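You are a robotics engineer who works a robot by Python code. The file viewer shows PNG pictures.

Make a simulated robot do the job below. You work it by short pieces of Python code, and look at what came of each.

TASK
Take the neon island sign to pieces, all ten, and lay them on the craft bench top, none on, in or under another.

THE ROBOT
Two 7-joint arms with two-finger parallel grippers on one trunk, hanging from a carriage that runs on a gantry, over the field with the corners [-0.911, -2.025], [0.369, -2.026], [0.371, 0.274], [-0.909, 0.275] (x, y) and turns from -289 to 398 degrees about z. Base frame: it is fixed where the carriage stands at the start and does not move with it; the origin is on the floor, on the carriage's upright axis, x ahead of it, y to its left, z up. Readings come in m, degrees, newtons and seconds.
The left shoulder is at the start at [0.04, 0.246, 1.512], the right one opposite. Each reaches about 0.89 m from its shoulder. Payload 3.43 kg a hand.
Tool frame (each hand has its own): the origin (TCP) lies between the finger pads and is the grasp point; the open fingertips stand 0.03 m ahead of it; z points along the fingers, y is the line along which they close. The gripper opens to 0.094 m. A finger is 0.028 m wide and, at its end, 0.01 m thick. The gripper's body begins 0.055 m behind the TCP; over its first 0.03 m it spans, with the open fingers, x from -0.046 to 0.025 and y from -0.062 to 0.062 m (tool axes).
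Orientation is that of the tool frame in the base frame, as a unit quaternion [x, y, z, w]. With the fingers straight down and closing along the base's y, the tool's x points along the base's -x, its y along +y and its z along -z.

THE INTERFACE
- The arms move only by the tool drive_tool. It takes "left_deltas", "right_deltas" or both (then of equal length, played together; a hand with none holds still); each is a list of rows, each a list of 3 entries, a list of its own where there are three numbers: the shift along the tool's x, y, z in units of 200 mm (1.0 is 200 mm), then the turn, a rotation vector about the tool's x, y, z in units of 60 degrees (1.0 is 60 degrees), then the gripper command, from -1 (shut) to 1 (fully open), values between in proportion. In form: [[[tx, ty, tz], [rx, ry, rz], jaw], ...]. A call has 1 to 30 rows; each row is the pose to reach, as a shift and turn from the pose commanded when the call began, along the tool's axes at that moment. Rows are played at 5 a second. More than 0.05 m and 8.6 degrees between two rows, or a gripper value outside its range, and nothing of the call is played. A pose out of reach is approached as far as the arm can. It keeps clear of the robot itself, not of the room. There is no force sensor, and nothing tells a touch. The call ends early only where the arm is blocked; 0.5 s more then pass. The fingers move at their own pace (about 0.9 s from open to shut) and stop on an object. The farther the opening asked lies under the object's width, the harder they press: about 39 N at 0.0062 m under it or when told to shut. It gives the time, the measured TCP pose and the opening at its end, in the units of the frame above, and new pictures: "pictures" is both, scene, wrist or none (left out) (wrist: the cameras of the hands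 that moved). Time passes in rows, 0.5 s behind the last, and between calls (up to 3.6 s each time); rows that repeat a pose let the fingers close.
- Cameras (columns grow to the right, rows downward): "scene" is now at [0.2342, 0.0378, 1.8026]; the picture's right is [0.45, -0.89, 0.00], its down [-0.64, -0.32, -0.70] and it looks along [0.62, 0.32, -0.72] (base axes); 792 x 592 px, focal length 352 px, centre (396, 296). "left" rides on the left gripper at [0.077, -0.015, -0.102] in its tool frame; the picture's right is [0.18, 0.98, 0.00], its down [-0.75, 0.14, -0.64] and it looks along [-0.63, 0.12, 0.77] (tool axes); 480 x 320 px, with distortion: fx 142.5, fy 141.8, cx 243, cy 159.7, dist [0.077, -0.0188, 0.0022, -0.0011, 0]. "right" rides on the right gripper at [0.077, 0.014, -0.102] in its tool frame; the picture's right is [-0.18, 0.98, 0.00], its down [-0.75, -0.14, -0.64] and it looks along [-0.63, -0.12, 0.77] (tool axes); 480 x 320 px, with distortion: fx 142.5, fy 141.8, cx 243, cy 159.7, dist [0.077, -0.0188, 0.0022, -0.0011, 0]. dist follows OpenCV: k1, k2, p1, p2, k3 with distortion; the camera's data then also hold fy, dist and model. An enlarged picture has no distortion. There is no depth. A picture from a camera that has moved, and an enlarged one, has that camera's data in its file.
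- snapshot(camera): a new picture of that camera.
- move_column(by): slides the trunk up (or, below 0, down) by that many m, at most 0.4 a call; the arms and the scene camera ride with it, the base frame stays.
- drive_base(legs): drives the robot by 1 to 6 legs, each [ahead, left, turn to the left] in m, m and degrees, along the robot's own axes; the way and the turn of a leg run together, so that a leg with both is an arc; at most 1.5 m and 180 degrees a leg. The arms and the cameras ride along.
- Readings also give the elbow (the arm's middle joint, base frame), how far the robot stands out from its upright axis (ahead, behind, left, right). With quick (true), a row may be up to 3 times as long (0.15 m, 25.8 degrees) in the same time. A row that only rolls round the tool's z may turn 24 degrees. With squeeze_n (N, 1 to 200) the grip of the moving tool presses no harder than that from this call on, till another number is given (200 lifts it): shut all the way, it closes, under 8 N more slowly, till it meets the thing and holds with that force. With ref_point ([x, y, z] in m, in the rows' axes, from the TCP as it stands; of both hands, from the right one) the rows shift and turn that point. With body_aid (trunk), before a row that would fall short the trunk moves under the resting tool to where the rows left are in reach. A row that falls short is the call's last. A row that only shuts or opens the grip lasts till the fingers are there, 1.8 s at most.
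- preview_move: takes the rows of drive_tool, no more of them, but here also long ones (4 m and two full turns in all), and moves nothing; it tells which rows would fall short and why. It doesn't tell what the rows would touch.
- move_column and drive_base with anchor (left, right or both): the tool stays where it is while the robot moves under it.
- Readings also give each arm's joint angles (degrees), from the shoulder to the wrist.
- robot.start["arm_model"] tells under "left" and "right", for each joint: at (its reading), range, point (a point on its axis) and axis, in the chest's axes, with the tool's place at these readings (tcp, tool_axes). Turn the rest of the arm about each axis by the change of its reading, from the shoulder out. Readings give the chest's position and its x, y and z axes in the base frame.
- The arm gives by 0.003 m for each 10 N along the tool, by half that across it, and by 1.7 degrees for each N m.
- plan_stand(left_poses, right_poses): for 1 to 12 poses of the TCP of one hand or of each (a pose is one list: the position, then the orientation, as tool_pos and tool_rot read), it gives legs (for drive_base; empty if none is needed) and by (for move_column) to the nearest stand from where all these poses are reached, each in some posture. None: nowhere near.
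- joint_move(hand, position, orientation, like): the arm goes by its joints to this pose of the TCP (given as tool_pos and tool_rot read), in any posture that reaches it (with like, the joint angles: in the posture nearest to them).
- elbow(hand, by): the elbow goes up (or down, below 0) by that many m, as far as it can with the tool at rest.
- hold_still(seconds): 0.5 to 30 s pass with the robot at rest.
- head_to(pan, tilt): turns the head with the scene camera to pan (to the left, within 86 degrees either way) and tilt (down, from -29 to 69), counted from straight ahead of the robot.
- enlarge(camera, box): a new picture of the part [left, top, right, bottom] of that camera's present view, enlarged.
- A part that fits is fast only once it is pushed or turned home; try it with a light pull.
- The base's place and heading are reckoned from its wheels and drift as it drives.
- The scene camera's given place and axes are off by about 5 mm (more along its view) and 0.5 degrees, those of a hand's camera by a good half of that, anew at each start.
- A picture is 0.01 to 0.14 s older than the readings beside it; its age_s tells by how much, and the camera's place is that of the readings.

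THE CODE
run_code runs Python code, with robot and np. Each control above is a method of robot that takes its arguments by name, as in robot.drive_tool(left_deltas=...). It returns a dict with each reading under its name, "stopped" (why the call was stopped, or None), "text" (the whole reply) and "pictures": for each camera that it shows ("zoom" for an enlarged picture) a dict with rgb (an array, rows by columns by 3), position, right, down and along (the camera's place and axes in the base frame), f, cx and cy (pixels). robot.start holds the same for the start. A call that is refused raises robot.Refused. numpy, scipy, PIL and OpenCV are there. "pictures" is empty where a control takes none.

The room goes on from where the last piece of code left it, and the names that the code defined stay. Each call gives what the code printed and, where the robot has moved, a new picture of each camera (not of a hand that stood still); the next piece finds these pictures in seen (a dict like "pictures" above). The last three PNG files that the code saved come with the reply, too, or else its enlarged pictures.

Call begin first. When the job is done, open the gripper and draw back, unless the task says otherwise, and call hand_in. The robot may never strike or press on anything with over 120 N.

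Request:
begin()

```text
The code runs in /workdir/runs/start0.
clock: 0.0
left_tool_pos: [0.3632, 0.3953, 1.0111]
left_tool_rot: [0.001, 1.0, -0.001, 0.0]
left_finger_gap: 0.0942
left_joint angles: [-2.3, -6.8, 33.7, 105.0, -25.5, -100.3, -8.9]
left_elbow: [0.0521, 0.2264, 1.1745]
right_tool_pos: [0.3883, 0.0495, 1.0418]
right_tool_rot: [0.0, 1.0, 0.0, 0.0]
right_finger_gap: 0.0941
right_joint angles: [8.4, -7.8, -38.5, 90.9, -4.0, -102.3, 43.0]
right_elbow: [0.1158, -0.1823, 1.1837]
trunk travel left (down, up): [-0.665, 0.116]
robot x, y, heading: [0.0015, 0.0013, 0.2]
stands out: [0.443, 0.094, 0.458, 0.311]
chest position: [0.0004, -0.0004, 1.5117]
chest axes: [[1.0, 0.0, 0.0], [0.0, 1.0, 0.0], [0.0, 0.0, 1.0]]
head pan, tilt: [27.0, 45.7]
at 0 s; pictures: scene, right, left
```

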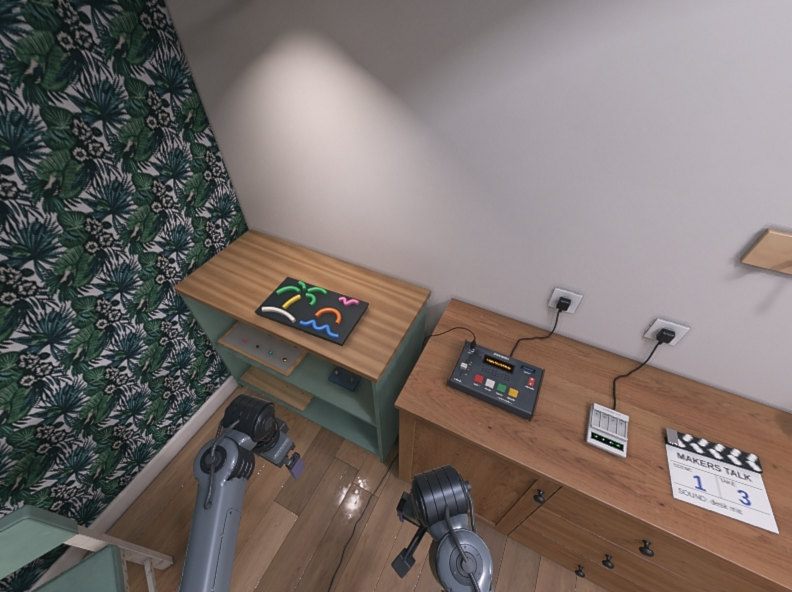

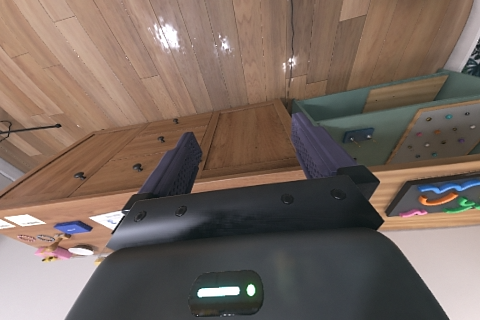

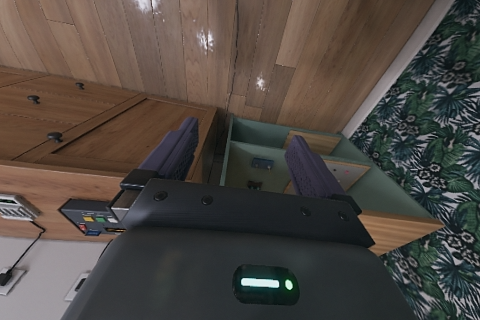

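```python
print(robot.start.keys())
for k,v in robot.start.items():
    if k not in('pictures','text'): print(k,v)
p=robot.start['pictures']['scene']
print({k:v for k,v in p.items() if k!='rgb'})
r=robot.enlarge(camera='scene',box=[240,255,390,365])
print(r['text'])
r=robot.enlarge(camera='scene',box=[160,210,450,480])
```

```text
dict_keys(['stopped', 'text', 'clock', 'left_tool_pos', 'left_tool_rot', 'left_finger_gap', 'left_joint angles', 'left_elbow', 'right_tool_pos', 'right_tool_rot', 'right_finger_gap', 'right_joint angles', 'right_elbow', 'trunk travel left (down, up)', 'robot x, y, heading', 'stands out', 'chest position', 'chest axes', 'head pan, tilt', 'pictures', 'arm_model'])
stopped None
clock 0.0
left_tool_pos [0.3632, 0.3953, 1.0111]
left_tool_rot [0.001, 1.0, -0.001, 0.0]
left_finger_gap 0.0942
left_joint angles [-2.3, -6.8, 33.7, 105.0, -25.5, -100.3, -8.9]
left_elbow [0.0521, 0.2264, 1.1745]
right_tool_pos [0.3883, 0.0495, 1.0418]
right_tool_rot [0.0, 1.0, 0.0, 0.0]
right_finger_gap 0.0941
right_joint angles [8.4, -7.8, -38.5, 90.9, -4.0, -102.3, 43.0]
right_elbow [0.1158, -0.1823, 1.1837]
trunk travel left (down, up) [-0.665, 0.116]
robot x, y, heading [0.0015, 0.0013, 0.2]
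stands out [0.443, 0.094, 0.458, 0.311]
chest position [0.0004, -0.0004, 1.5117]
chest axes [[1.0, 0.0, 0.0], [0.0, 1.0, 0.0], [0.0, 0.0, 1.0]]
head pan, tilt [27.0, 45.7]
arm_model {'left': {'at': [-2.29, -6.8, 33.74, 105.0, -25.5, -100.28, -8.94], 'range': [[-66.0, 170.0], [-23.0, 147.0], [-147.0, 147.0], [2.0, 144.0], [-84.0, 84.0], [-115.0, 115.0], [-172.0, 172.0]], 'point': [[0.04, 0.1732, 0.0], [0.04, 0.2462, 0.0], [0.036, 0.2341, -0.1008], [0.0525, 0.2233, -0.3392], [0.2873, 0.3836, -0.3243], [0.3633, 0.3956, -0.3104], [0.3633, 0.3956, -0.3654]], 'axis': [[0.0, -1.0, 0.0], [0.9992, 0.0, -0.0399], [0.0397, 0.1184, 0.9922], [0.5589, -0.8258, 0.0762], [-0.1761, -0.0284, 0.984], [0.1556, -0.9878, -0.0006], [0.0002, -0.0006, 1.0]], 'slides': [False, False, False, False, False, False, False], 'tcp': [0.3633, 0.3957, -0.5004], 'tool_axes': [[-1.0, -0.0003, 0.0002], [-0.0003, 1.0, 0.0006], [-0.0002, 0.0006, -1.0]]}, 'right': {'at': [8.4, -7.78, -38.46, 90.91, -4.0, -102.34, 43.03], 'range': [[-66.0, 170.0], [-23.0, 147.0], [-147.0, 147.0], [2.0, 144.0], [-84.0, 84.0], [-115.0, 115.0], [-172.0, 172.0]], 'point': [[0.04, -0.1732, 0.0], [0.04, -0.2462, 0.0], [0.0547, -0.2324, -0.0996], [0.1129, -0.181, -0.3259], [0.3329, -0.0027, -0.2961], [0.3887, 0.0494, -0.2794], [0.3887, 0.0494, -0.3344]], 'axis': [[0.0, -1.0, 0.0], [-0.9893, 0.0, -0.1461], [0.1447, 0.1354, -0.9802], [0.6308, -0.7758, -0.0141], [0.1568, 0.1452, -0.9769], [0.6823, -0.7311, 0.0008], [0.0006, -0.0006, -1.0]], 'slides': [False, False, False, False, False, False, False], 'tcp': [0.3888, 0.0493, -0.4694], 'tool_axes': [[-1.0, 0.0001, -0.0006], [0.0001, 1.0, -0.0006], [0.0006, -0.0006, -1.0]]}}
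{'position': array([0.2342, 0.0378, 1.8026]), 'right': array([ 0.454, -0.891,  0.   ]), 'down': array([-0.6372, -0.3247, -0.699 ]), 'along': array([ 0.6228,  0.3173, -0.7151]), 'f': 351.8, 'cx': 396.0, 'cy': 296.0, 'age_s': 0.051}
5.28 times; it has an f, cx and cy of its own
at 0 s; pictures: 002_zoom.png, 003_zoom.png
```

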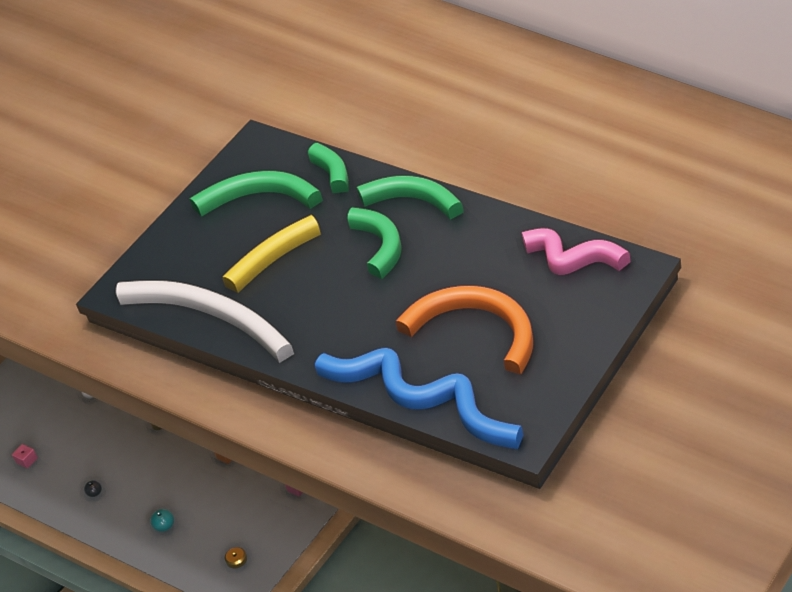

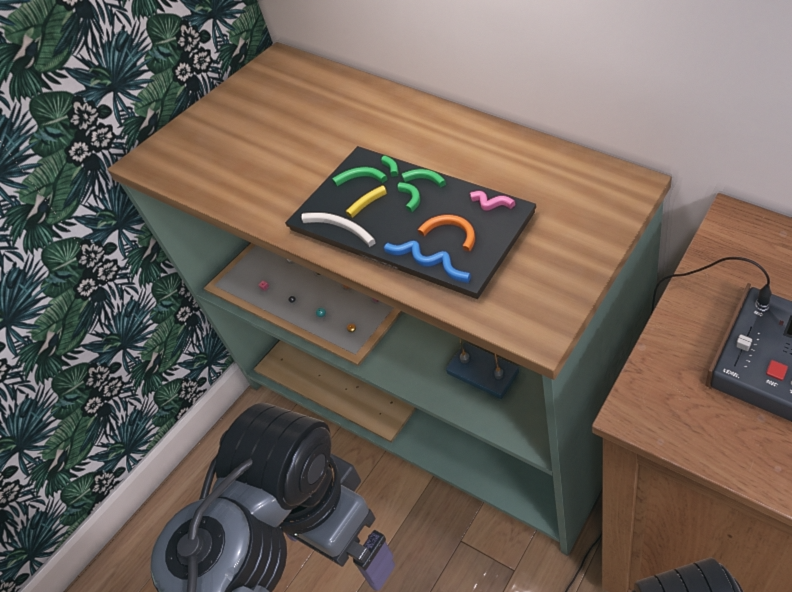

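```python
import numpy as np, cv2
from PIL import Image
from scipy.spatial.transform import Rotation as R
np.set_printoptions(precision=4,suppress=True)
S0=robot.start['pictures']['scene']
def ray(p,u,v):
    if 'dist' in p and p['dist'] is not None:
        K=np.array([[p['f'],0,p['cx']],[0,p.get('fy',p['f']),p['cy']],[0,0,1.]])
        x,y=cv2.undistortPoints(np.array([[[u,v]]],float),K,np.array(p['dist'],float))[0,0]
    else:
        x=(u-p['cx'])/p['f'];y=(v-p['cy'])/p.get('fy',p['f'])
    d=np.array(p['along'])+x*np.array(p['right'])+y*np.array(p['down'])
    return np.array(p['position']),d/np.linalg.norm(d)
def onz(p,u,v,z):
    o,d=ray(p,u,v);return o+d*(z-o[2])/d[2]
def proj(p,X):
    X=np.atleast_2d(np.array(X,float))-np.array(p['position'])
    c=np.stack([X@p['right'],X@p['down'],X@p['along']],1)
    K=np.array([[p['f'],0,p['cx']],[0,p.get('fy',p['f']),p['cy']],[0,0,1.]])
    d=np.array(p['dist'],float) if p.get('dist') is not None else np.zeros(5)
    return cv2.projectPoints(c,np.zeros(3),np.zeros(3),K,d)[0][:,0]
def tri(obs):
    A=np.zeros((3,3));b=np.zeros(3);rs=[ray(*o) for o in obs]
    for o,d in rs:
        M=np.eye(3)-np.outer(d,d);A+=M;b+=M@o
    X=np.linalg.solve(A,b)
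    return X,[round(float(np.linalg.norm(np.cross(X-o,d))),4) for o,d in rs]
def save(p,name,s=1):
    im=Image.fromarray(p['rgb'] if isinstance(p,dict) else p)
    if s!=1: im=im.resize((int(im.width*s),int(im.height*s)),Image.LANCZOS)
    im.save(name)
Z0=robot.enlarge(camera='scene',box=[240,255,390,365])['pictures']['zoom']
Z0b=robot.enlarge(camera='scene',box=[160,210,450,480])['pictures']['zoom']
r=robot.head_to(pan=75,tilt=45);save(r['pictures']['scene'],'a.png');SL=r['pictures']['scene']
r=robot.head_to(pan=45,tilt=10);save(r['pictures']['scene'],'b.png')
r=robot.head_to(pan=40,tilt=48);print(r['text'])
print({k:v for k,v in robot.start['pictures']['left'].items() if k!='rgb'})
```

```text
clock: 4.4
left_tool_pos: [0.3632, 0.3953, 1.0111]
left_tool_rot: [0.001, 1.0, -0.001, 0.0]
left_finger_gap: 0.0942
left_joint angles: [-2.3, -6.8, 33.7, 105.0, -25.5, -100.3, -8.9]
left_elbow: [0.0521, 0.2264, 1.1745]
right_tool_pos: [0.3883, 0.0495, 1.0418]
right_tool_rot: [0.0, 1.0, 0.0, 0.0]
right_finger_gap: 0.0941
right_joint angles: [8.4, -7.8, -38.5, 90.9, -4.0, -102.3, 43.0]
right_elbow: [0.1158, -0.1823, 1.1837]
trunk travel left (down, up): [-0.665, 0.116]
robot x, y, heading: [0.0015, 0.0013, 0.2]
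stands out: [0.443, 0.094, 0.458, 0.311]
chest position: [0.0004, -0.0004, 1.5117]
chest axes: [[1.0, 0.0, 0.0], [0.0, 1.0, 0.0], [0.0, 0.0, 1.0]]
head pan, tilt: [40.0, 48.0]
{'position': array([0.2848, 0.3816, 1.1134]), 'right': array([-0.1842,  0.9829,  0.0003]), 'down': array([0.7528, 0.1408, 0.6431]), 'along': array([ 0.632 ,  0.1186, -0.7658]), 'f': 142.5, 'cx': 243.0, 'cy': 159.7, 'fy': 141.8, 'dist': array([ 0.077 , -0.0188,  0.0022, -0.0011,  0.    ]), 'model': 'radial', 'age_s': 0.044}
at 4 s; pictures: scene, a.png, b.png
```

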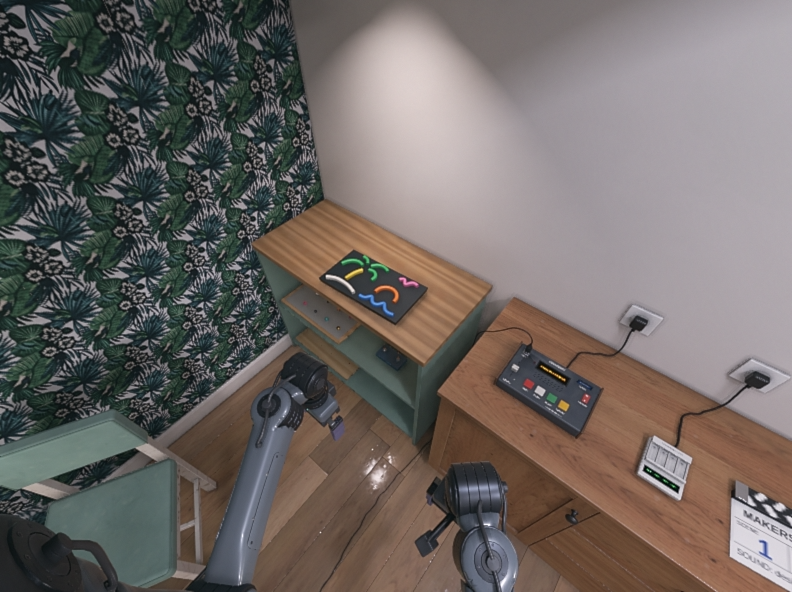

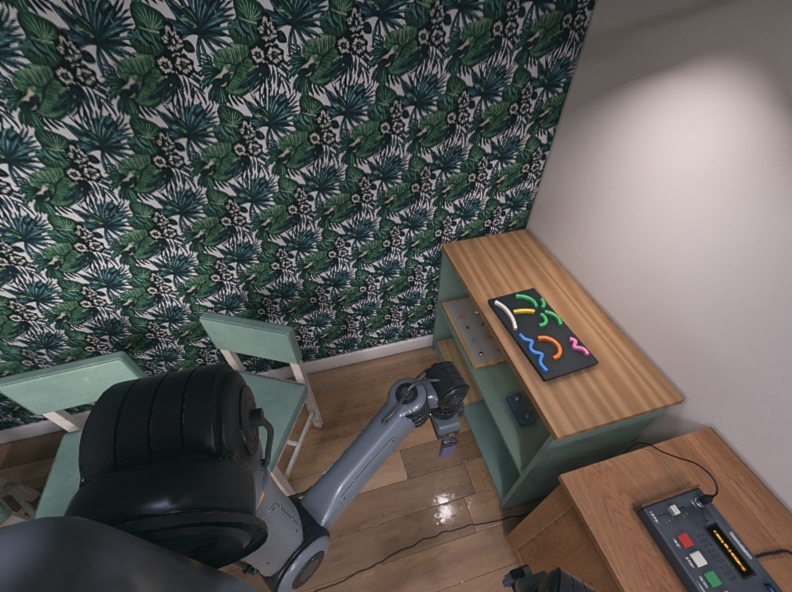

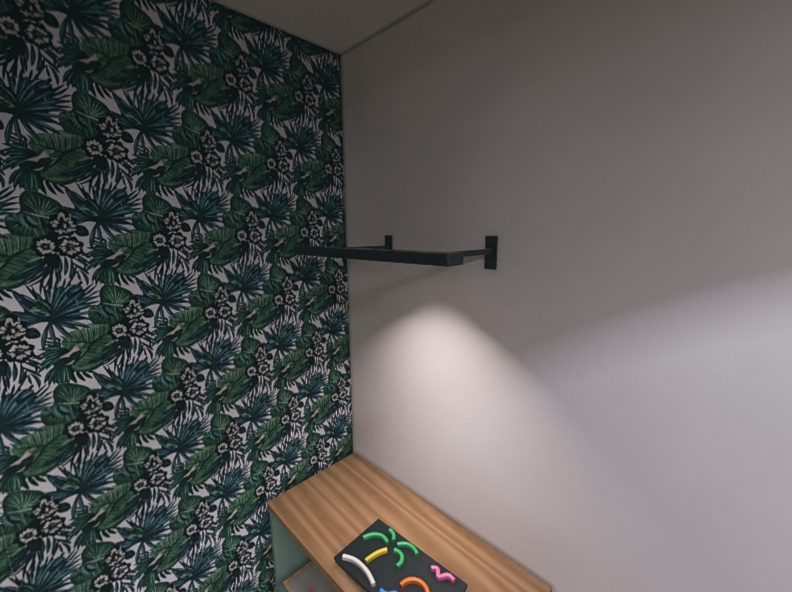

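```python
print(onz(Z0b,565,554,0))
for z in (0.75,0.8,0.85,0.9):
    print(z,[onz(Z0b,*q,z)[:2] for q in [(555,373),(671,177),(276,43),(109,170)]])
    print('  board',[onz(Z0,*q,z+.015)[:2] for q in [(77,305),(250,121),(681,259),(541,475)]])
print(tri([(Z0b,555,373),(SL,553,438)]),tri([(Z0b,109,170),(SL,443,243)]),tri([(Z0b,671,177),(SL,685,399)]))
print('chair',[onz(SL,*q,z) for q,z in [((320,428),0),((307,385),.45),((296,328),.8)]])
```

```text
[0.7563 0.3802 0.    ]
0.75 [array([0.7671, 0.3796]), array([1.2453, 0.3888]), array([1.236 , 1.3872]), array([0.7646, 1.375 ])]
  board [array([0.8068, 0.9568]), array([1.0269, 0.9729]), array([1.053 , 0.5777]), array([0.8322, 0.5612])]
0.8 [array([0.7418, 0.3634]), array([1.1973, 0.3722]), array([1.1884, 1.3231]), array([0.7394, 1.3115])]
  board [array([0.7792, 0.9125]), array([0.9887, 0.9278]), array([1.0135, 0.5517]), array([0.8034, 0.5359])]
0.85 [array([0.7165, 0.3471]), array([1.1493, 0.3555]), array([1.1408, 1.259 ]), array([0.7142, 1.248 ])]
  board [array([0.7516, 0.8682]), array([0.9505, 0.8827]), array([0.9741, 0.5256]), array([0.7745, 0.5107])]
0.9 [array([0.6912, 0.3309]), array([1.1012, 0.3388]), array([1.0933, 1.1949]), array([0.689 , 1.1845])]
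  board [array([0.7241, 0.8239]), array([0.9123, 0.8377]), array([0.9346, 0.4996]), array([0.7457, 0.4855])]
(array([0.962 , 0.5052, 0.3679]), [0.0018, 0.0018]) (array([0.7552, 1.3534, 0.7788]), [0.0093, 0.0093]) (array([1.3361, 0.4216, 0.6582]), [0.0025, 0.0025])
chair [array([0.0058, 0.9792, 0.    ]), array([0.0161, 0.9631, 0.45  ]), array([0.0396, 0.9869, 0.8   ])]
at 4 s; pictures: none, as the robot has not moved
```

```python
r=robot.drive_base(legs=[[0.33,0.24,0]]);print(r['text'])
r=robot.head_to(pan=45,tilt=58);S1=r['pictures']['scene']
uv=proj(S1,[0.9,0.73,0.81])[0];print(uv)
Z1=robot.enlarge(camera='scene',box=[int(uv[0]-90),int(uv[1]-68),int(uv[0]+90),int(uv[1]+67)])['pictures']['zoom']
Z1b=robot.enlarge(camera='scene',box=[int(uv[0]-200),int(uv[1]-150),int(uv[0]+200),int(uv[1]+150)])['pictures']['zoom']
```

```text
clock: 7.2
left_tool_pos: [0.6962, 0.6345, 1.0118]
left_tool_rot: [0.001, 1.0, -0.001, 0.0]
left_finger_gap: 0.0942
left_joint angles: [-2.3, -6.8, 33.7, 105.0, -25.5, -100.3, -8.9]
left_elbow: [0.3856, 0.4616, 1.1722]
right_tool_pos: [0.7213, 0.2887, 1.0444]
right_tool_rot: [0.0, 1.0, 0.0, 0.0]
right_finger_gap: 0.0941
right_joint angles: [8.4, -7.8, -38.5, 90.9, -4.0, -102.3, 43.0]
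right_elbow: [0.4432, 0.0582, 1.1884]
trunk travel left (down, up): [-0.665, 0.116]
robot x, y, heading: [0.3331, 0.2381, -0.3]
stands out: [0.443, 0.094, 0.458, 0.311]
chest position: [0.3325, 0.2398, 1.5111]
chest axes: [[1.0, 0.0, 0.0002], [0.0, 1.0, 0.0001], [-0.0002, -0.0001, 1.0]]
head pan, tilt: [40.0, 48.0]
[377.607  308.0625]
at 8 s; pictures: scene, right, left, 012_zoom.png, 013_zoom.png
```

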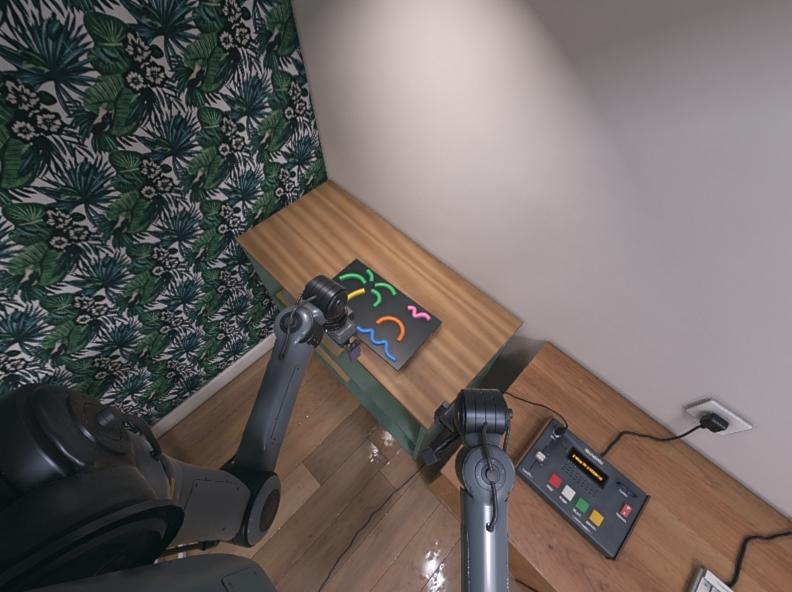

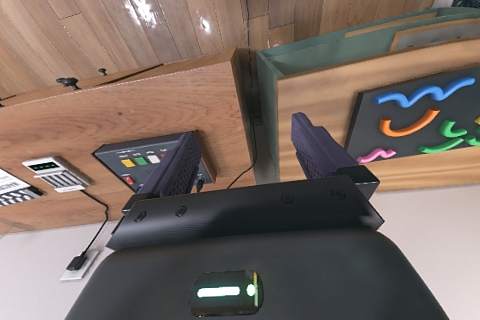

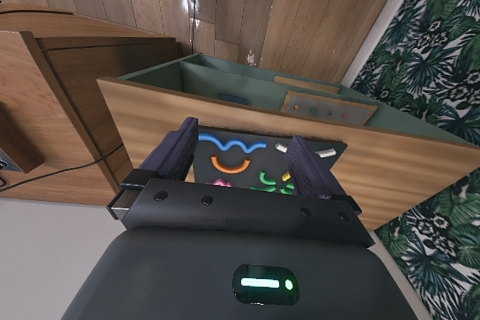

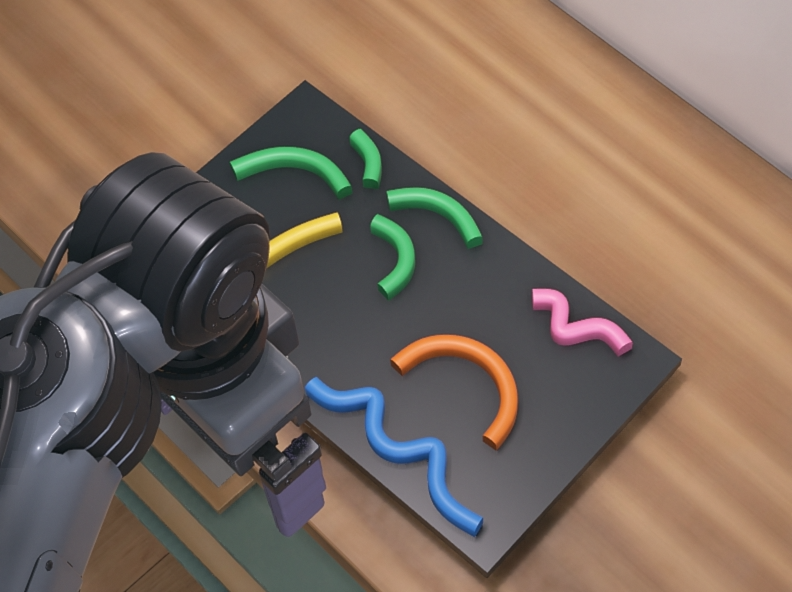

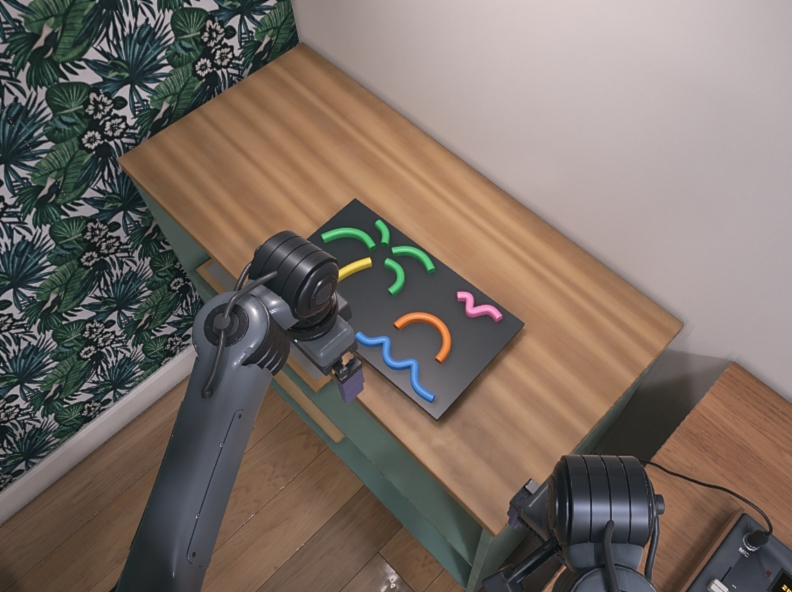

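```python
for a,b in [((250,121),(305,80)),((681,259),(682,359)),((541,475),(488,572))]:
    print('board',tri([(Z0,*a),(Z1,*b)]))
for a,b in [((555,373),(496,534)),((671,177),(683,325)),((276,43),(303,42)),((109,170),(118,159))]:
    print('bench',tri([(Z0b,*a),(Z1b,*b)]))
for a,b in [((404,328),(397,368)),((514,367),(492,443)),((377,271),(386,293)),((455,212),(474,243)),((622,262),(624,350))]:
    print('ends',tri([(Z0,*a),(Z1,*b)]))
L1=seen['left'] if False else None
L1=robot.enlarge(camera='left',box=[180,80,380,213])['pictures']['zoom']
R1=robot.enlarge(camera='right',box=[320,60,480,167])['pictures']['zoom']
```

```text
board (array([0.9773, 0.9159, 0.8293]), [0.001, 0.001])
board (array([0.999 , 0.5439, 0.8321]), [0.0015, 0.0015])
board (array([0.7952, 0.5314, 0.8271]), [0.0019, 0.0019])
bench (array([0.7459, 0.3686, 0.789 ]), [0.0022, 0.0022])
bench (array([1.185 , 0.3701, 0.8105]), [0.0024, 0.0024])
bench (array([1.1909, 1.3275, 0.7973]), [0.0008, 0.0008])
bench (array([0.7392, 1.3148, 0.7997]), [0.0021, 0.0021])
ends (array([0.8507, 0.6763, 0.8399]), [0.001, 0.001])
ends (array([0.8581, 0.5915, 0.8365]), [0.0009, 0.0009])
ends (array([0.8867, 0.7259, 0.8386]), [0.0009, 0.0009])
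ends (array([0.9614, 0.712 , 0.837 ]), [0.0012, 0.0012])
ends (array([0.9718, 0.5753, 0.8398]), [0.0009, 0.0009])
at 8 s; pictures: 015_zoom.png, 016_zoom.png
```

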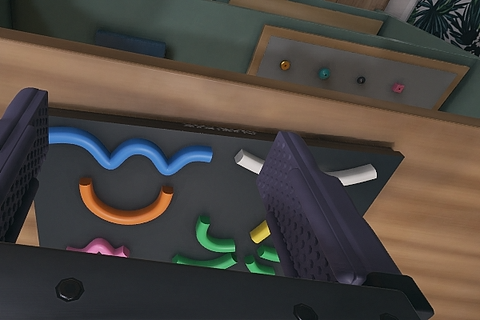

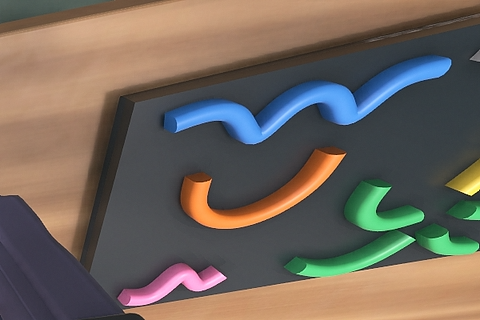

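```python
def ortho(p,z,x0,x1,y0,y1,s=2000,grid=0.05):
    # image: up = +x, left = +y
    H=int((x1-x0)*s);W=int((y1-y0)*s)
    xs=x1-np.arange(H)/s;ys=y1-np.arange(W)/s
    X,Y=np.meshgrid(xs,ys,indexing='ij')
    P=np.stack([X,Y,np.full_like(X,z)],-1).reshape(-1,3)-np.array(p['position'])
    a=P@p['along'];x=P@p['right']/a;y=P@p['down']/a
    if p.get('dist') is not None:
        k1,k2,p1,p2,k3=p['dist'];r2=x*x+y*y;f=1+k1*r2+k2*r2*r2+k3*r2**3
        x,y=x*f+2*p1*x*y+p2*(r2+2*x*x),y*f+p1*(r2+2*y*y)+2*p2*x*y
        x[r2>4.5]=99
    x[a<=0]=99
    u=(x*p['f']+p['cx']).reshape(H,W).astype(np.float32);v=(y*p.get('fy',p['f'])+p['cy']).reshape(H,W).astype(np.float32)
    im=cv2.remap(np.ascontiguousarray(p['rgb']),u,v,cv2.INTER_CUBIC)
    if grid:
        o=im.copy()
        for gx in np.arange(np.ceil(x0/grid)*grid,x1,grid):
            r_=int(round((x1-gx)*s));cv2.line(o,(0,r_),(W,r_),(255,255,255),1);cv2.putText(im,'%.2f'%gx,(2,r_-3),0,.45,(255,255,0),1);cv2.putText(o,'%.2f'%gx,(2,r_-3),0,.45,(255,255,0),1)
        for gy in np.arange(np.ceil(y0/grid)*grid,y1,grid):
            c_=int(round((y1-gy)*s));cv2.line(o,(c_,0),(c_,H),(255,255,255),1);cv2.putText(im,'%.2f'%gy,(c_+2,12),0,.45,(255,255,0),1);cv2.putText(o,'%.2f'%gy,(c_+2,12),0,.45,(255,255,0),1)
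        im=cv2.addWeighted(im,.7,o,.3,0)
    return im
save(ortho(Z0,0.838,0.74,1.04,0.48,0.96),'a.png')
save(ortho(Z1,0.838,0.74,1.04,0.48,0.96),'b.png')
save(ortho(L1,0.838,0.74,1.04,0.48,0.96),'c.png')
last=r
print(r['left_tool_pos'],r['left_tool_rot'])
```

```text
[0.6964, 0.6348, 1.0118] [0.001, 1.0, -0.001, 0.0]
at 8 s; pictures: a.png, b.png, c.png
```

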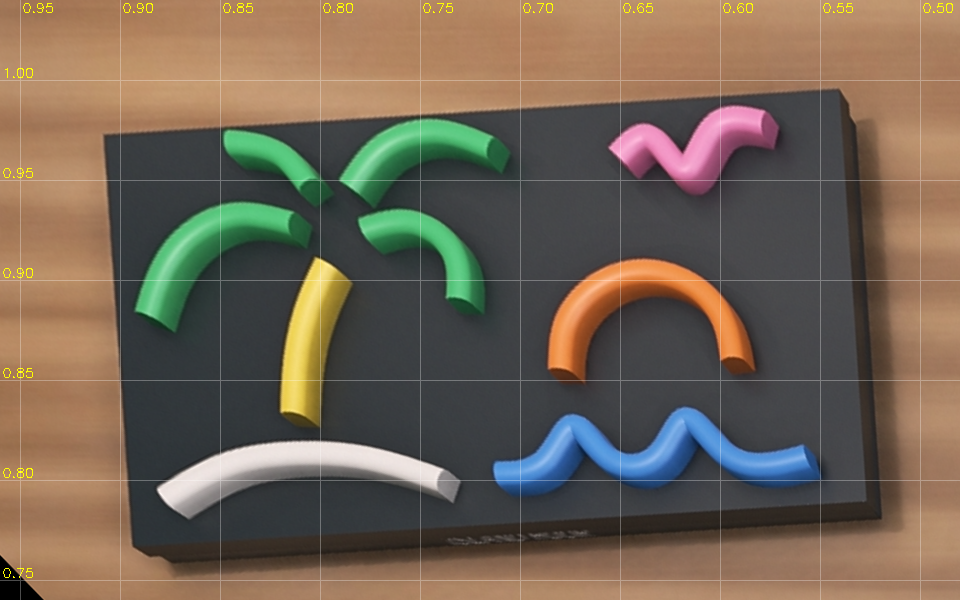

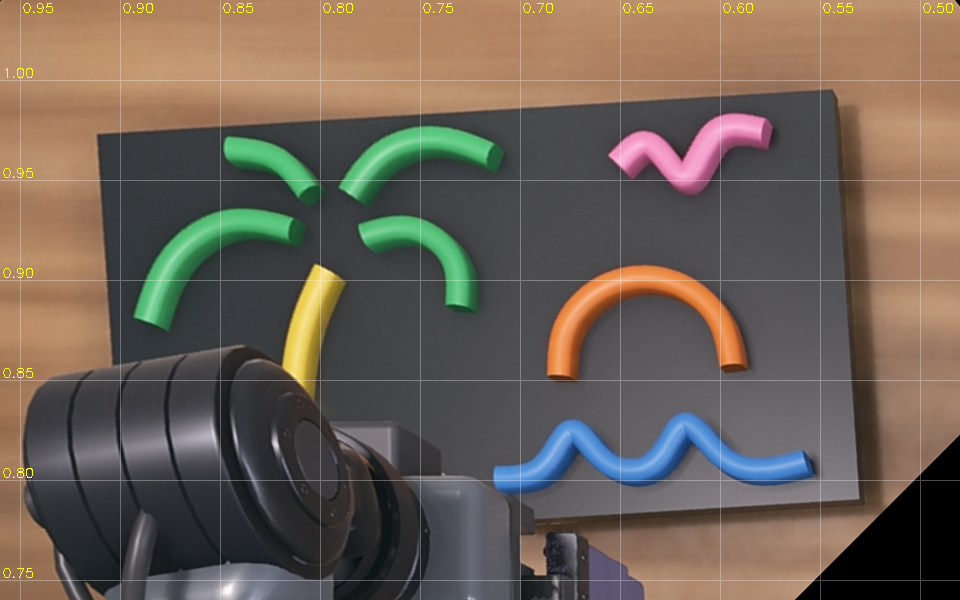

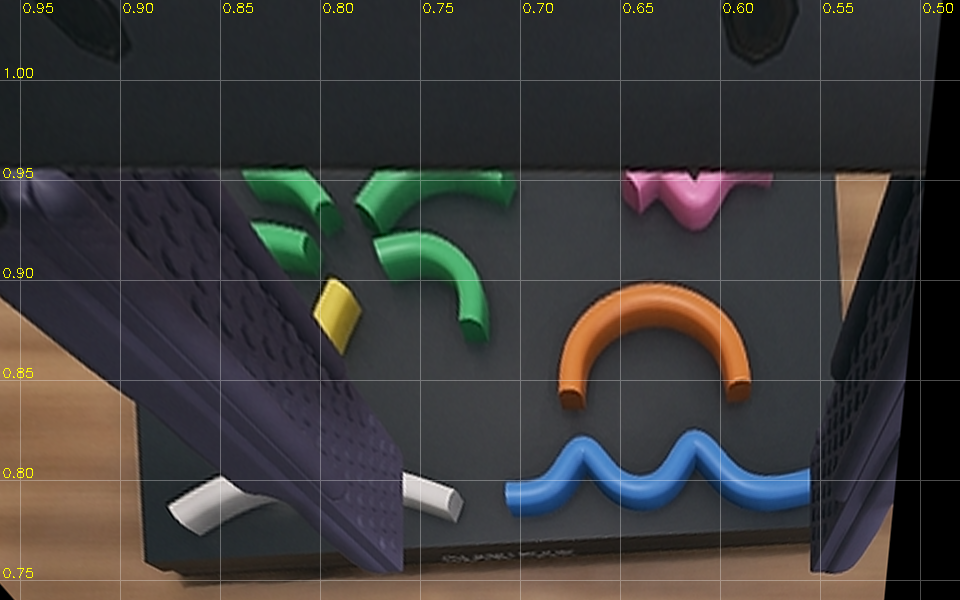

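```python
ST={'r':r}
JAW={'left':1.0,'right':1.0}
CMD={}
def upd(r):
    if 'left_tool_pos' in r: ST['r']=r
    if r.get('stopped'): print('STOPPED',r['stopped'])
    return r
def pose(h):
    r=ST['r'];return np.array(r[h+'_tool_pos']),R.from_quat(r[h+'_tool_rot'])
def sync(hs=('left','right')):
    for h in hs: CMD[h]=pose(h)
def gap(h): return ST['r'][h+'_finger_gap']
def jw(g): return float(np.clip(g/0.094*2-1,-1,1))
DOWN=R.from_quat([0,1,0,0])
def ori(yaw,tilt=0,roll=0):
    # yaw about base z; tilt>0: fingers lean to the hand's forward (-x tool); roll about tool x
    return R.from_euler('z',yaw,degrees=True)*DOWN*R.from_euler('y',-tilt,degrees=True)*R.from_euler('x',roll,degrees=True)
def mkrows(h,pos,rot,jaw,step=0.03,astep=7.5,n=None):
    p0,r0=CMD[h]
    d=r0.inv().apply(np.array(pos)-p0);rv=(r0.inv()*rot).as_rotvec(degrees=True)
    if n is None: n=max(1,int(np.ceil(np.linalg.norm(d)/step)),int(np.ceil(np.linalg.norm(rv)/astep)))
    return [[list(map(float,d*i/n/0.2)),list(map(float,rv*i/n/60)),float(jaw)] for i in range(1,n+1)]
def go(h,pos=None,rot=None,g=None,step=0.03,astep=7.5,hold=0,pics='none',quiet=False,**kw):
    p0,r0=CMD[h]
    pos=p0 if pos is None else np.array(pos,float);rot=r0 if rot is None else rot
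    if g is not None: JAW[h]=jw(g)
    rows=mkrows(h,pos,rot,JAW[h],step,astep)
    if len(rows)+hold>30:
        mid=r0*R.from_rotvec((r0.inv()*rot).as_rotvec()/2)
        r=go(h,(p0+pos)/2,mid,None,step,astep,quiet=True,**kw)
        if r['stopped']: return r
        return go(h,pos,rot,None,step,astep,hold,pics,quiet,**kw)
    rows+= [rows[-1]]*hold
    a={h+'_deltas':rows}
    if pics!='none': a['pictures']=pics
    r=upd(robot.drive_tool(**a,**kw))
    p,q=pose(h);e=p-pos;ea=np.degrees((q.inv()*rot).magnitude())
    if r['stopped'] or np.linalg.norm(e)>0.012 or ea>4:
        print('SHORT',r['text'][:400]);sync([h])
    else: CMD[h]=(pos,rot)
    if not quiet: print(h,'at',p,'err mm',np.round(e*1000,1),'ang %.1f gap %.4f elbow'%(ea,gap(h)),r[h+'_elbow'],'t',r['clock'])
    return r
def prev(h,pos,rot):
    rows=mkrows(h,pos,rot,JAW[h],0.1,20)
    r=robot.preview_move(**{h+'_deltas':rows});return r['text']
r=upd(robot.move_column(by=-0.22,anchor='both'));print(r['text']);sync()
print(ori(0,20).apply([0,0,1]))
print(prev('left',[0.85,0.65,0.95],ori(0,0)))
print(prev('left',[0.9,0.82,0.95],ori(0,15)))
```

```text
clock: 8.8
left_tool_pos: [0.6964, 0.6348, 1.0118]
left_tool_rot: [0.001, 1.0, -0.001, 0.0]
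left_finger_gap: 0.0942
left_joint angles: [-2.3, -6.8, 33.7, 105.0, -25.5, -100.3, -8.9]
left_elbow: [0.385, 0.4641, 1.1751]
left hand out of reach, approached as far as the arm can: row 1
right_tool_pos: [0.7215, 0.2889, 1.0443]
right_tool_rot: [0.0, 1.0, 0.0, 0.0]
right_finger_gap: 0.0941
right_joint angles: [8.4, -7.8, -38.5, 90.9, -4.0, -102.3, 43.0]
right_elbow: [0.4466, 0.0571, 1.1844]
trunk travel left (down, up): [-0.664, 0.117]
robot x, y, heading: [0.3334, 0.2384, -0.3]
stands out: [0.443, 0.094, 0.458, 0.311]
chest position: [0.3327, 0.2401, 1.5111]
chest axes: [[1.0, 0.0, 0.0], [0.0, 1.0, 0.0], [0.0, 0.0, 1.0]]
head pan, tilt: [45.0, 58.0]
[ 0.342   0.     -0.9397]
every row is in reach
every row is in reach
at 9 s; pictures: scene
```

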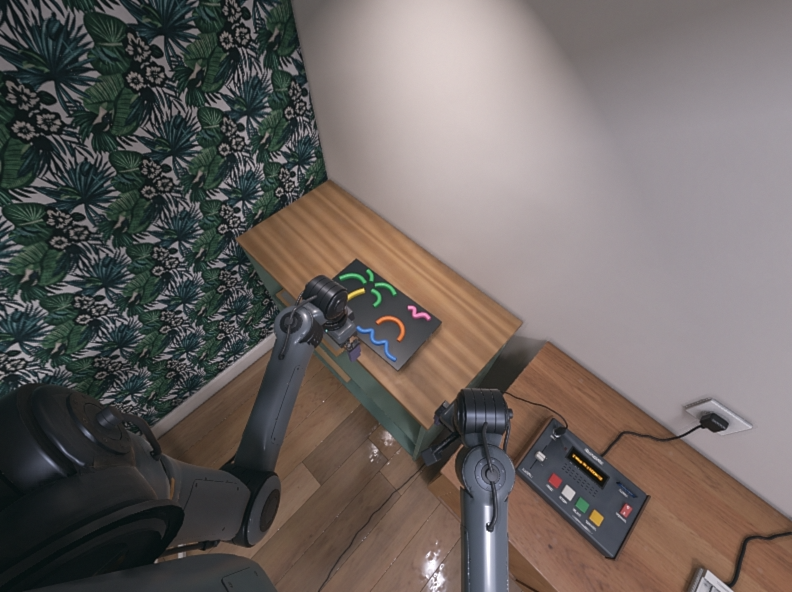

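```python
V={}
def snap(h): 
    return robot.snapshot(camera=h)['pictures'][h]
def zoom(cam,box): return robot.enlarge(camera=cam,box=[int(b) for b in box])['pictures']['zoom']
go('left',[0.84,0.66,0.96],ori(0,0),hold=2)
V['a']=snap('left');V['az']=zoom('left',[90,0,390,200])
go('left',[0.88,0.80,0.96],ori(0,0),hold=2)
V['b']=snap('left');V['bz']=zoom('left',[90,0,390,200])
print(ST['r']['text'])
```

```text
left at [0.8395 0.6599 0.9608] err mm [-0.5 -0.1  0.8] ang 0.2 gap 0.0942 elbow [0.5038, 0.5484, 1.2039] t 10.6
left at [0.8787 0.8026 0.9602] err mm [-1.3  2.6  0.2] ang 0.2 gap 0.0942 elbow [0.6018, 0.6425, 1.3095] t 12.4
clock: 12.4
left_tool_pos: [0.8787, 0.8026, 0.9602]
left_tool_rot: [0.001, 1.0, -0.001, 0.0]
left_finger_gap: 0.0942
left_joint angles: [42.5, 25.6, 18.3, 20.8, -13.9, -68.3, -17.7]
left_elbow: [0.6018, 0.6425, 1.3095]
right_tool_pos: [0.7214, 0.2888, 1.0443]
right_tool_rot: [0.0, 1.0, 0.0, 0.0]
right_finger_gap: 0.0941
right_joint angles: [8.4, -7.8, -38.5, 90.9, -4.0, -102.3, 43.0]
right_elbow: [0.4466, 0.0571, 1.1844]
left joints allow a turn about the tool's z of: [160.0, -230.0]
trunk travel left (down, up): [-0.664, 0.117]
robot x, y, heading: [0.3334, 0.2384, -0.3]
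stands out: [0.594, 0.094, 0.625, 0.311]
chest position: [0.3327, 0.24, 1.5111]
chest axes: [[1.0, 0.0, -0.0001], [0.0, 1.0, -0.0001], [0.0001, 0.0001, 1.0]]
head pan, tilt: [45.0, 58.0]
at 12 s; pictures: scene, left, 023_zoom.png, 026_zoom.png
```

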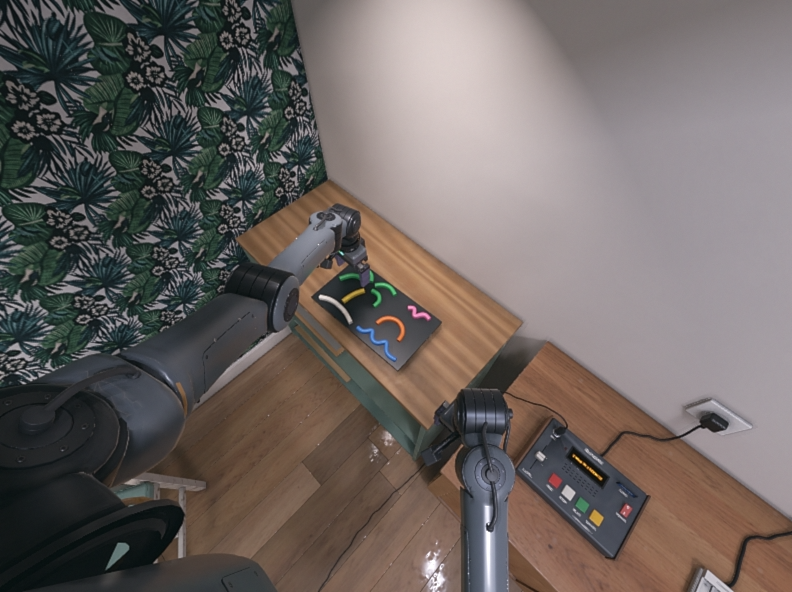

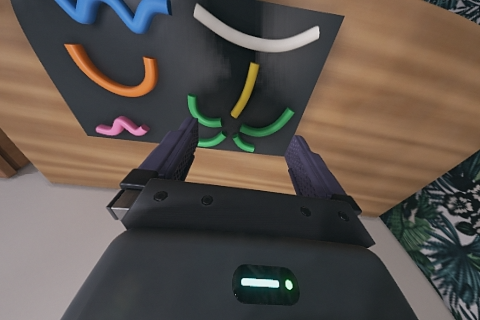

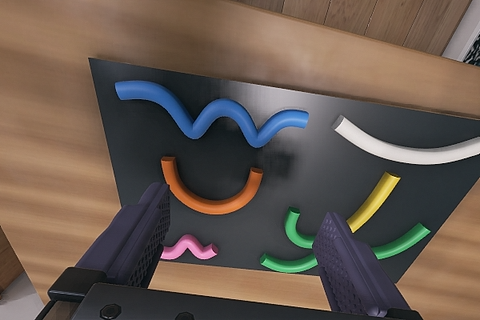

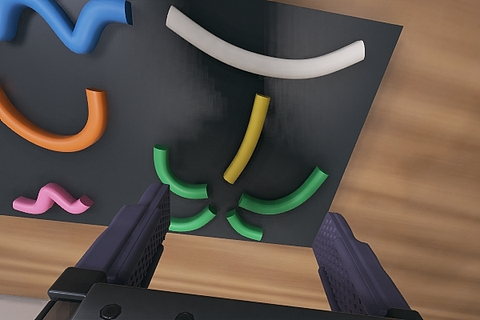

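```python
print(tri([(V['bz'],404,26),(L1,405,156)]))
print(tri([(V['bz'],93,90),(V['az'],257,169),(L1,168,186)]))
print(tri([(V['bz'],262,96),(V['az'],393,174)]))
print(tri([(V['bz'],160,147),(V['az'],294,209),(L1,204,217)]))
print(tri([(V['bz'],323,169),(V['az'],425,226)]))
print(tri([(V['az'],89,57),(R1,133,100)]))
V['b2']=zoom('left',[0,0,480,320])
a=ortho(V['az'],0.825,0.72,1.04,0.48,0.96);b=ortho(V['bz'],0.825,0.72,1.04,0.48,0.96)
save(a,'a.png');save(b,'b.png')
Z2=zoom('scene',[300,245,460,375]);save(ortho(Z2,0.825,0.72,1.04,0.48,0.96),'c.png')
```

```text
(array([0.7647, 0.8988, 0.8265]), [0.0006, 0.0006])
(array([0.8435, 0.6744, 0.8308]), [0.0027, 0.0006, 0.0022])
(array([0.8236, 0.8075, 0.8314]), [0.001, 0.001])
(array([0.8795, 0.7244, 0.83  ]), [0.0014, 0.0006, 0.0009])
(array([0.8718, 0.8802, 0.8308]), [0.0003, 0.0003])
(array([0.7823, 0.5281, 0.821 ]), [0.0026, 0.0026])
at 12 s; pictures: a.png, b.png, c.png
```

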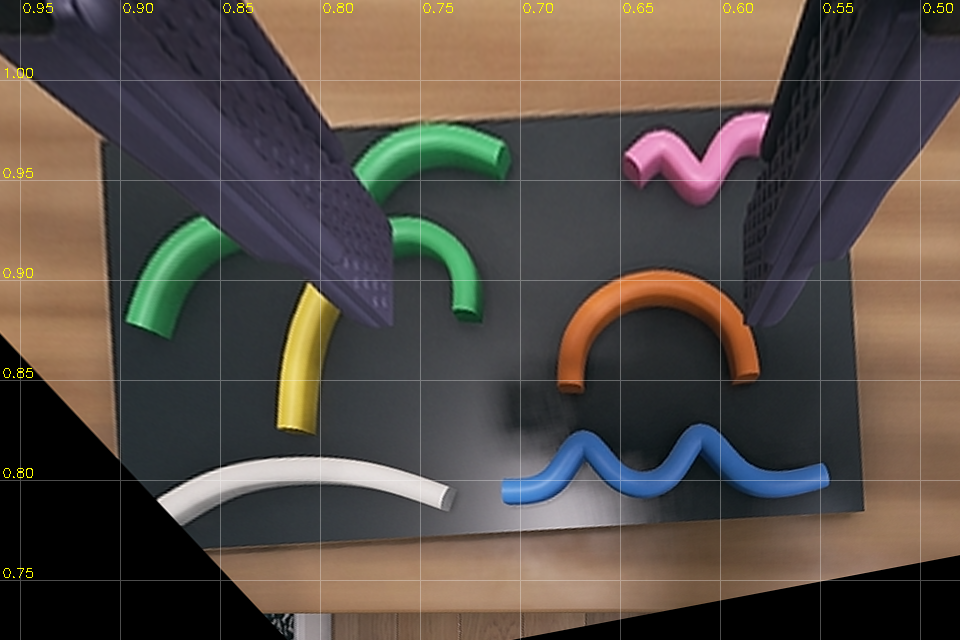

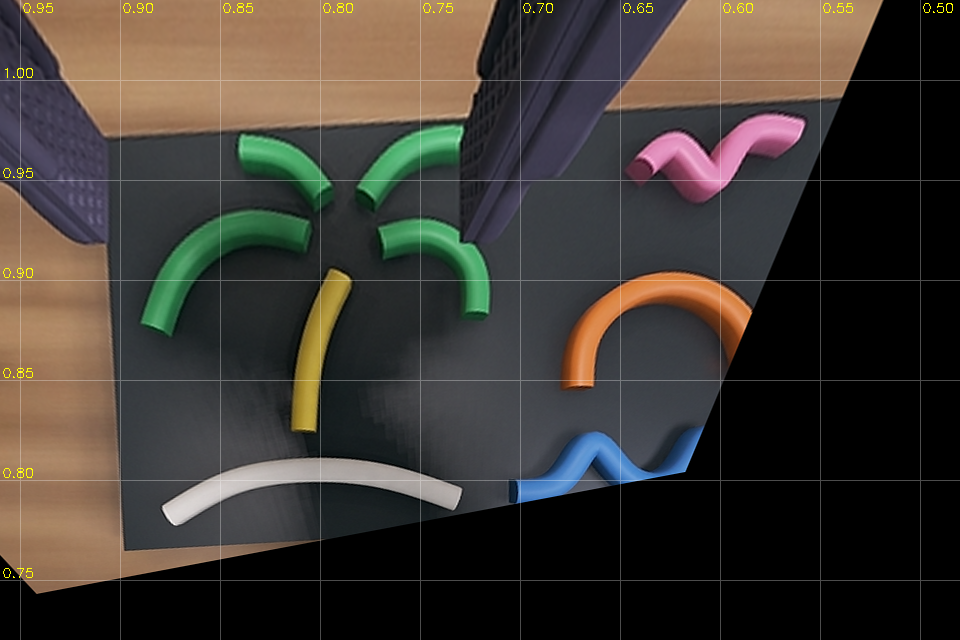

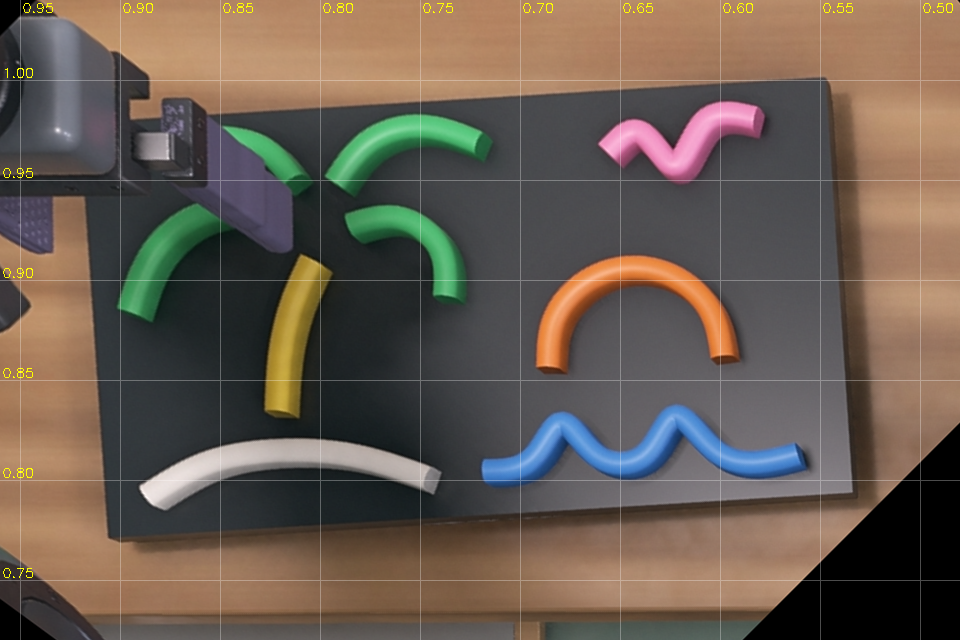

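```python
from scipy.optimize import least_squares
AM=robot.start['arm_model']
def fk(h,q):
    m=AM[h];Rm=np.eye(3);t=np.zeros(3);pts=[]
    for i in range(7):
        p=np.array(m['point'][i]);a=np.array(m['axis'][i]);pts.append(Rm@p+t)
        Ri=R.from_rotvec(a/np.linalg.norm(a)*np.radians(q[i]-m['at'][i])).as_matrix()
        t=t+Rm@(p-Ri@p);Rm=Rm@Ri
    return Rm@np.array(m['tcp'])+t,Rm@np.array(m['tool_axes']).T,pts
def ik(h,pos,rot,chest,head,q0=None):
    Rc=R.from_euler('z',head,degrees=True);p=Rc.inv().apply(np.array(pos)-chest);M=(Rc.inv()*rot).as_matrix()
    rg=np.array(AM[h]['range']);q0=np.array(ST['r'][h+'_joint angles'] if q0 is None else q0,float)
    def f(q):
        a,b,_=fk(h,q);return np.r_[(a-p)*100,R.from_matrix(M.T@b).as_rotvec()*20,(q-q0)*1e-4]
    s=least_squares(f,np.clip(q0,rg[:,0]+3,rg[:,1]-3),bounds=(rg[:,0]+2,rg[:,1]-2))
    a,b,pts=fk(h,s.x)
    return round(float(np.linalg.norm(s.fun[:6])),2),np.round(s.x),np.round(Rc.apply(pts[3])+chest,2)
print(fk('left',ST['r']['left_joint angles'])[0]+ST['r']['chest position'])
for head in (0,8):
  ch=np.array([0.365,0.27,1.26]);print('head',head)
  for p,y in [((0.96,0.82,.857),60),((0.92,0.86,.857),45),((0.96,0.61,.857),0),((0.80,0.63,.857),90),((0.80,0.63,.95),90),((0.85,1.0,.84),60),((0.8,0.45,.84),0),((1.02,0.45,.84),0)]:
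    print(' L',p,ik('left',p,ori(y),ch,head))
  for p,y,t in [((0.82,0.56,.85),50,30),((0.87,0.64,.85),55,45),((0.86,0.71,.85),55,55),((0.93,0.66,.85),55,60)]:
    print(' R',p,ik('right',p,ori(y,t),ch,head))
```

```text
[0.8786 0.8032 0.9597]
head 0
 L (0.96, 0.82, 0.857) (0.0, array([ 45.,  20.,  17.,  45.,  20., -93.,  14.]), array([0.65, 0.64, 1.06]))
 L (0.92, 0.86, 0.857) (0.0, array([ 39.,  22.,  24.,  53.,   8., -96.,   4.]), array([0.62, 0.66, 1.04]))
 L (0.96, 0.61, 0.857) (0.0, array([  32.,    4.,   10.,   72.,   -7., -104.,   -4.]), array([0.61, 0.55, 0.99]))
 L (0.8, 0.63, 0.857) (0.43, array([   6.,    2.,   16.,  108.,   -0., -113.,   74.]), array([0.47, 0.53, 0.93]))
 L (0.8, 0.63, 0.95) (16.06, array([  68.,    9.,  -17.,    4.,   82., -113.,   -1.]), array([0.73, 0.56, 1.16]))
 L (0.85, 1.0, 0.84) (0.0, array([ 48.,  38.,  30.,  25.,   9., -83.,   4.]), array([0.62, 0.74, 1.11]))
 L (0.8, 0.45, 0.84) (0.0, array([   4.,   -1.,   -9.,  108.,   -1., -112.,   10.]), array([0.46, 0.51, 0.92]))
 L (1.02, 0.45, 0.84) (0.0, array([ 43.,  -4.,  -5.,  50.,   1., -94.,   6.]), array([0.66, 0.49, 1.04]))
 R (0.82, 0.56, 0.85) (0.0, array([ 37., -21., -57.,  59., -31., -62.,  44.]), array([0.6 , 0.17, 1.02]))
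 R (0.87, 0.64, 0.85) (3.24, array([ 53., -21., -83.,  47., -20., -28.,  62.]), array([0.65, 0.17, 1.08]))
 R (0.86, 0.71, 0.85) (7.49, array([ 50., -21., -89.,  49.,  -6., -22.,  59.]), array([0.64, 0.17, 1.06]))
 R (0.93, 0.66, 0.85) (5.54, array([ 53., -21., -89.,  40.,  -5., -13.,  61.]), array([0.65, 0.17, 1.08]))
head 8
 L (0.96, 0.82, 0.857) (0.0, array([ 60.,  14.,  11.,  23.,  18., -83.,  17.]), array([0.65, 0.65, 1.12]))
 L (0.92, 0.86, 0.857) (0.0, array([ 50.,  18.,  14.,  38.,   8., -90.,   6.]), array([0.62, 0.67, 1.08]))
 L (0.96, 0.61, 0.857) (0.0, array([  39.,    0.,    3.,   61.,   -8., -100.,   -3.]), array([0.6 , 0.56, 1.01]))
 L (0.8, 0.63, 0.857) (0.01, array([  12.,    1.,    6.,  101.,    0., -113.,   76.]), array([0.47, 0.54, 0.93]))
 L (0.8, 0.63, 0.95) (13.45, array([  70.,    0.,  -21.,    4.,   82., -113.,    0.]), array([0.7 , 0.56, 1.17]))
 L (0.85, 1.0, 0.84) (1.06, array([ 61.,  33.,  17.,  10.,  -0., -74.,  15.]), array([0.6 , 0.75, 1.15]))
 L (0.8, 0.45, 0.84) (10.88, array([ 63.,  -8., -16.,   4., -82., -81.,  85.]), array([0.69, 0.51, 1.14]))
 L (1.02, 0.45, 0.84) (0.0, array([ 54., -12.,  -8.,  30.,   2., -85.,   4.]), array([0.66, 0.49, 1.09]))
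 R (0.82, 0.56, 0.85) (0.0, array([ 27., -17., -48.,  70., -14., -70.,  25.]), array([0.59, 0.17, 0.99]))
 R (0.87, 0.64, 0.85) (0.0, array([ 46., -21., -63.,  44., -17., -37.,  42.]), array([0.65, 0.21, 1.06]))
 R (0.86, 0.71, 0.85) (3.74, array([ 53., -21., -88.,  43.,  -7., -24.,  64.]), array([0.66, 0.21, 1.08]))
 R (0.93, 0.66, 0.85) (1.74, array([ 56., -21., -89.,  32.,  -5., -13.,  65.]), array([0.67, 0.22, 1.09]))
at 12 s; pictures: none, as the robot has not moved
```

```python
print(prev('left',[0.82,0.70,1.13],ori(0,15)));print(prev('right',[0.76,0.30,1.14],ori(35,35)))
go('left',[0.82,0.70,1.13],ori(0,15));go('right',[0.76,0.30,1.14],ori(35,35))
r=upd(robot.drive_base(legs=[[0.03,0.032,8]]))
r=upd(robot.move_column(by=-0.17));print(r['text']);sync()
```

```text
every row is in reach
every row is in reach
left at [0.819  0.7001 1.1305] err mm [-1.   0.1  0.5] ang 0.3 gap 0.0942 elbow [0.4985, 0.4976, 1.1991] t 14.7
right at [0.7586 0.299  1.1382] err mm [-1.4 -1.  -1.8] ang 0.4 gap 0.0941 elbow [0.4362, -0.009, 1.1765] t 16.7
clock: 20.6
left_tool_pos: [0.7783, 0.7953, 0.9613]
left_tool_rot: [-0.07, 0.989, 0.012, 0.13]
left_finger_gap: 0.0942
left_joint angles: [17.3, -1.7, 37.6, 101.1, -14.3, -102.1, -23.4]
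left_elbow: [0.4875, 0.5477, 1.0262]
right_tool_pos: [0.7745, 0.3917, 0.9685]
right_tool_rot: [-0.351, 0.887, 0.108, 0.279]
right_finger_gap: 0.0941
right_joint angles: [7.0, 4.1, -40.5, 112.1, -18.3, -79.5, 26.3]
right_elbow: [0.5004, 0.0405, 1.0088]
trunk travel left (down, up): [-0.495, 0.286]
robot x, y, heading: [0.359, 0.2711, 8.1]
stands out: [0.515, 0.094, 0.522, 0.326]
chest position: [0.36, 0.2723, 1.3412]
chest axes: [[0.9904, 0.1385, 0.0001], [-0.1385, 0.9904, 0.0], [-0.0001, 0.0, 1.0]]
head pan, tilt: [45.0, 58.0]
at 21 s; pictures: scene, right, left
```

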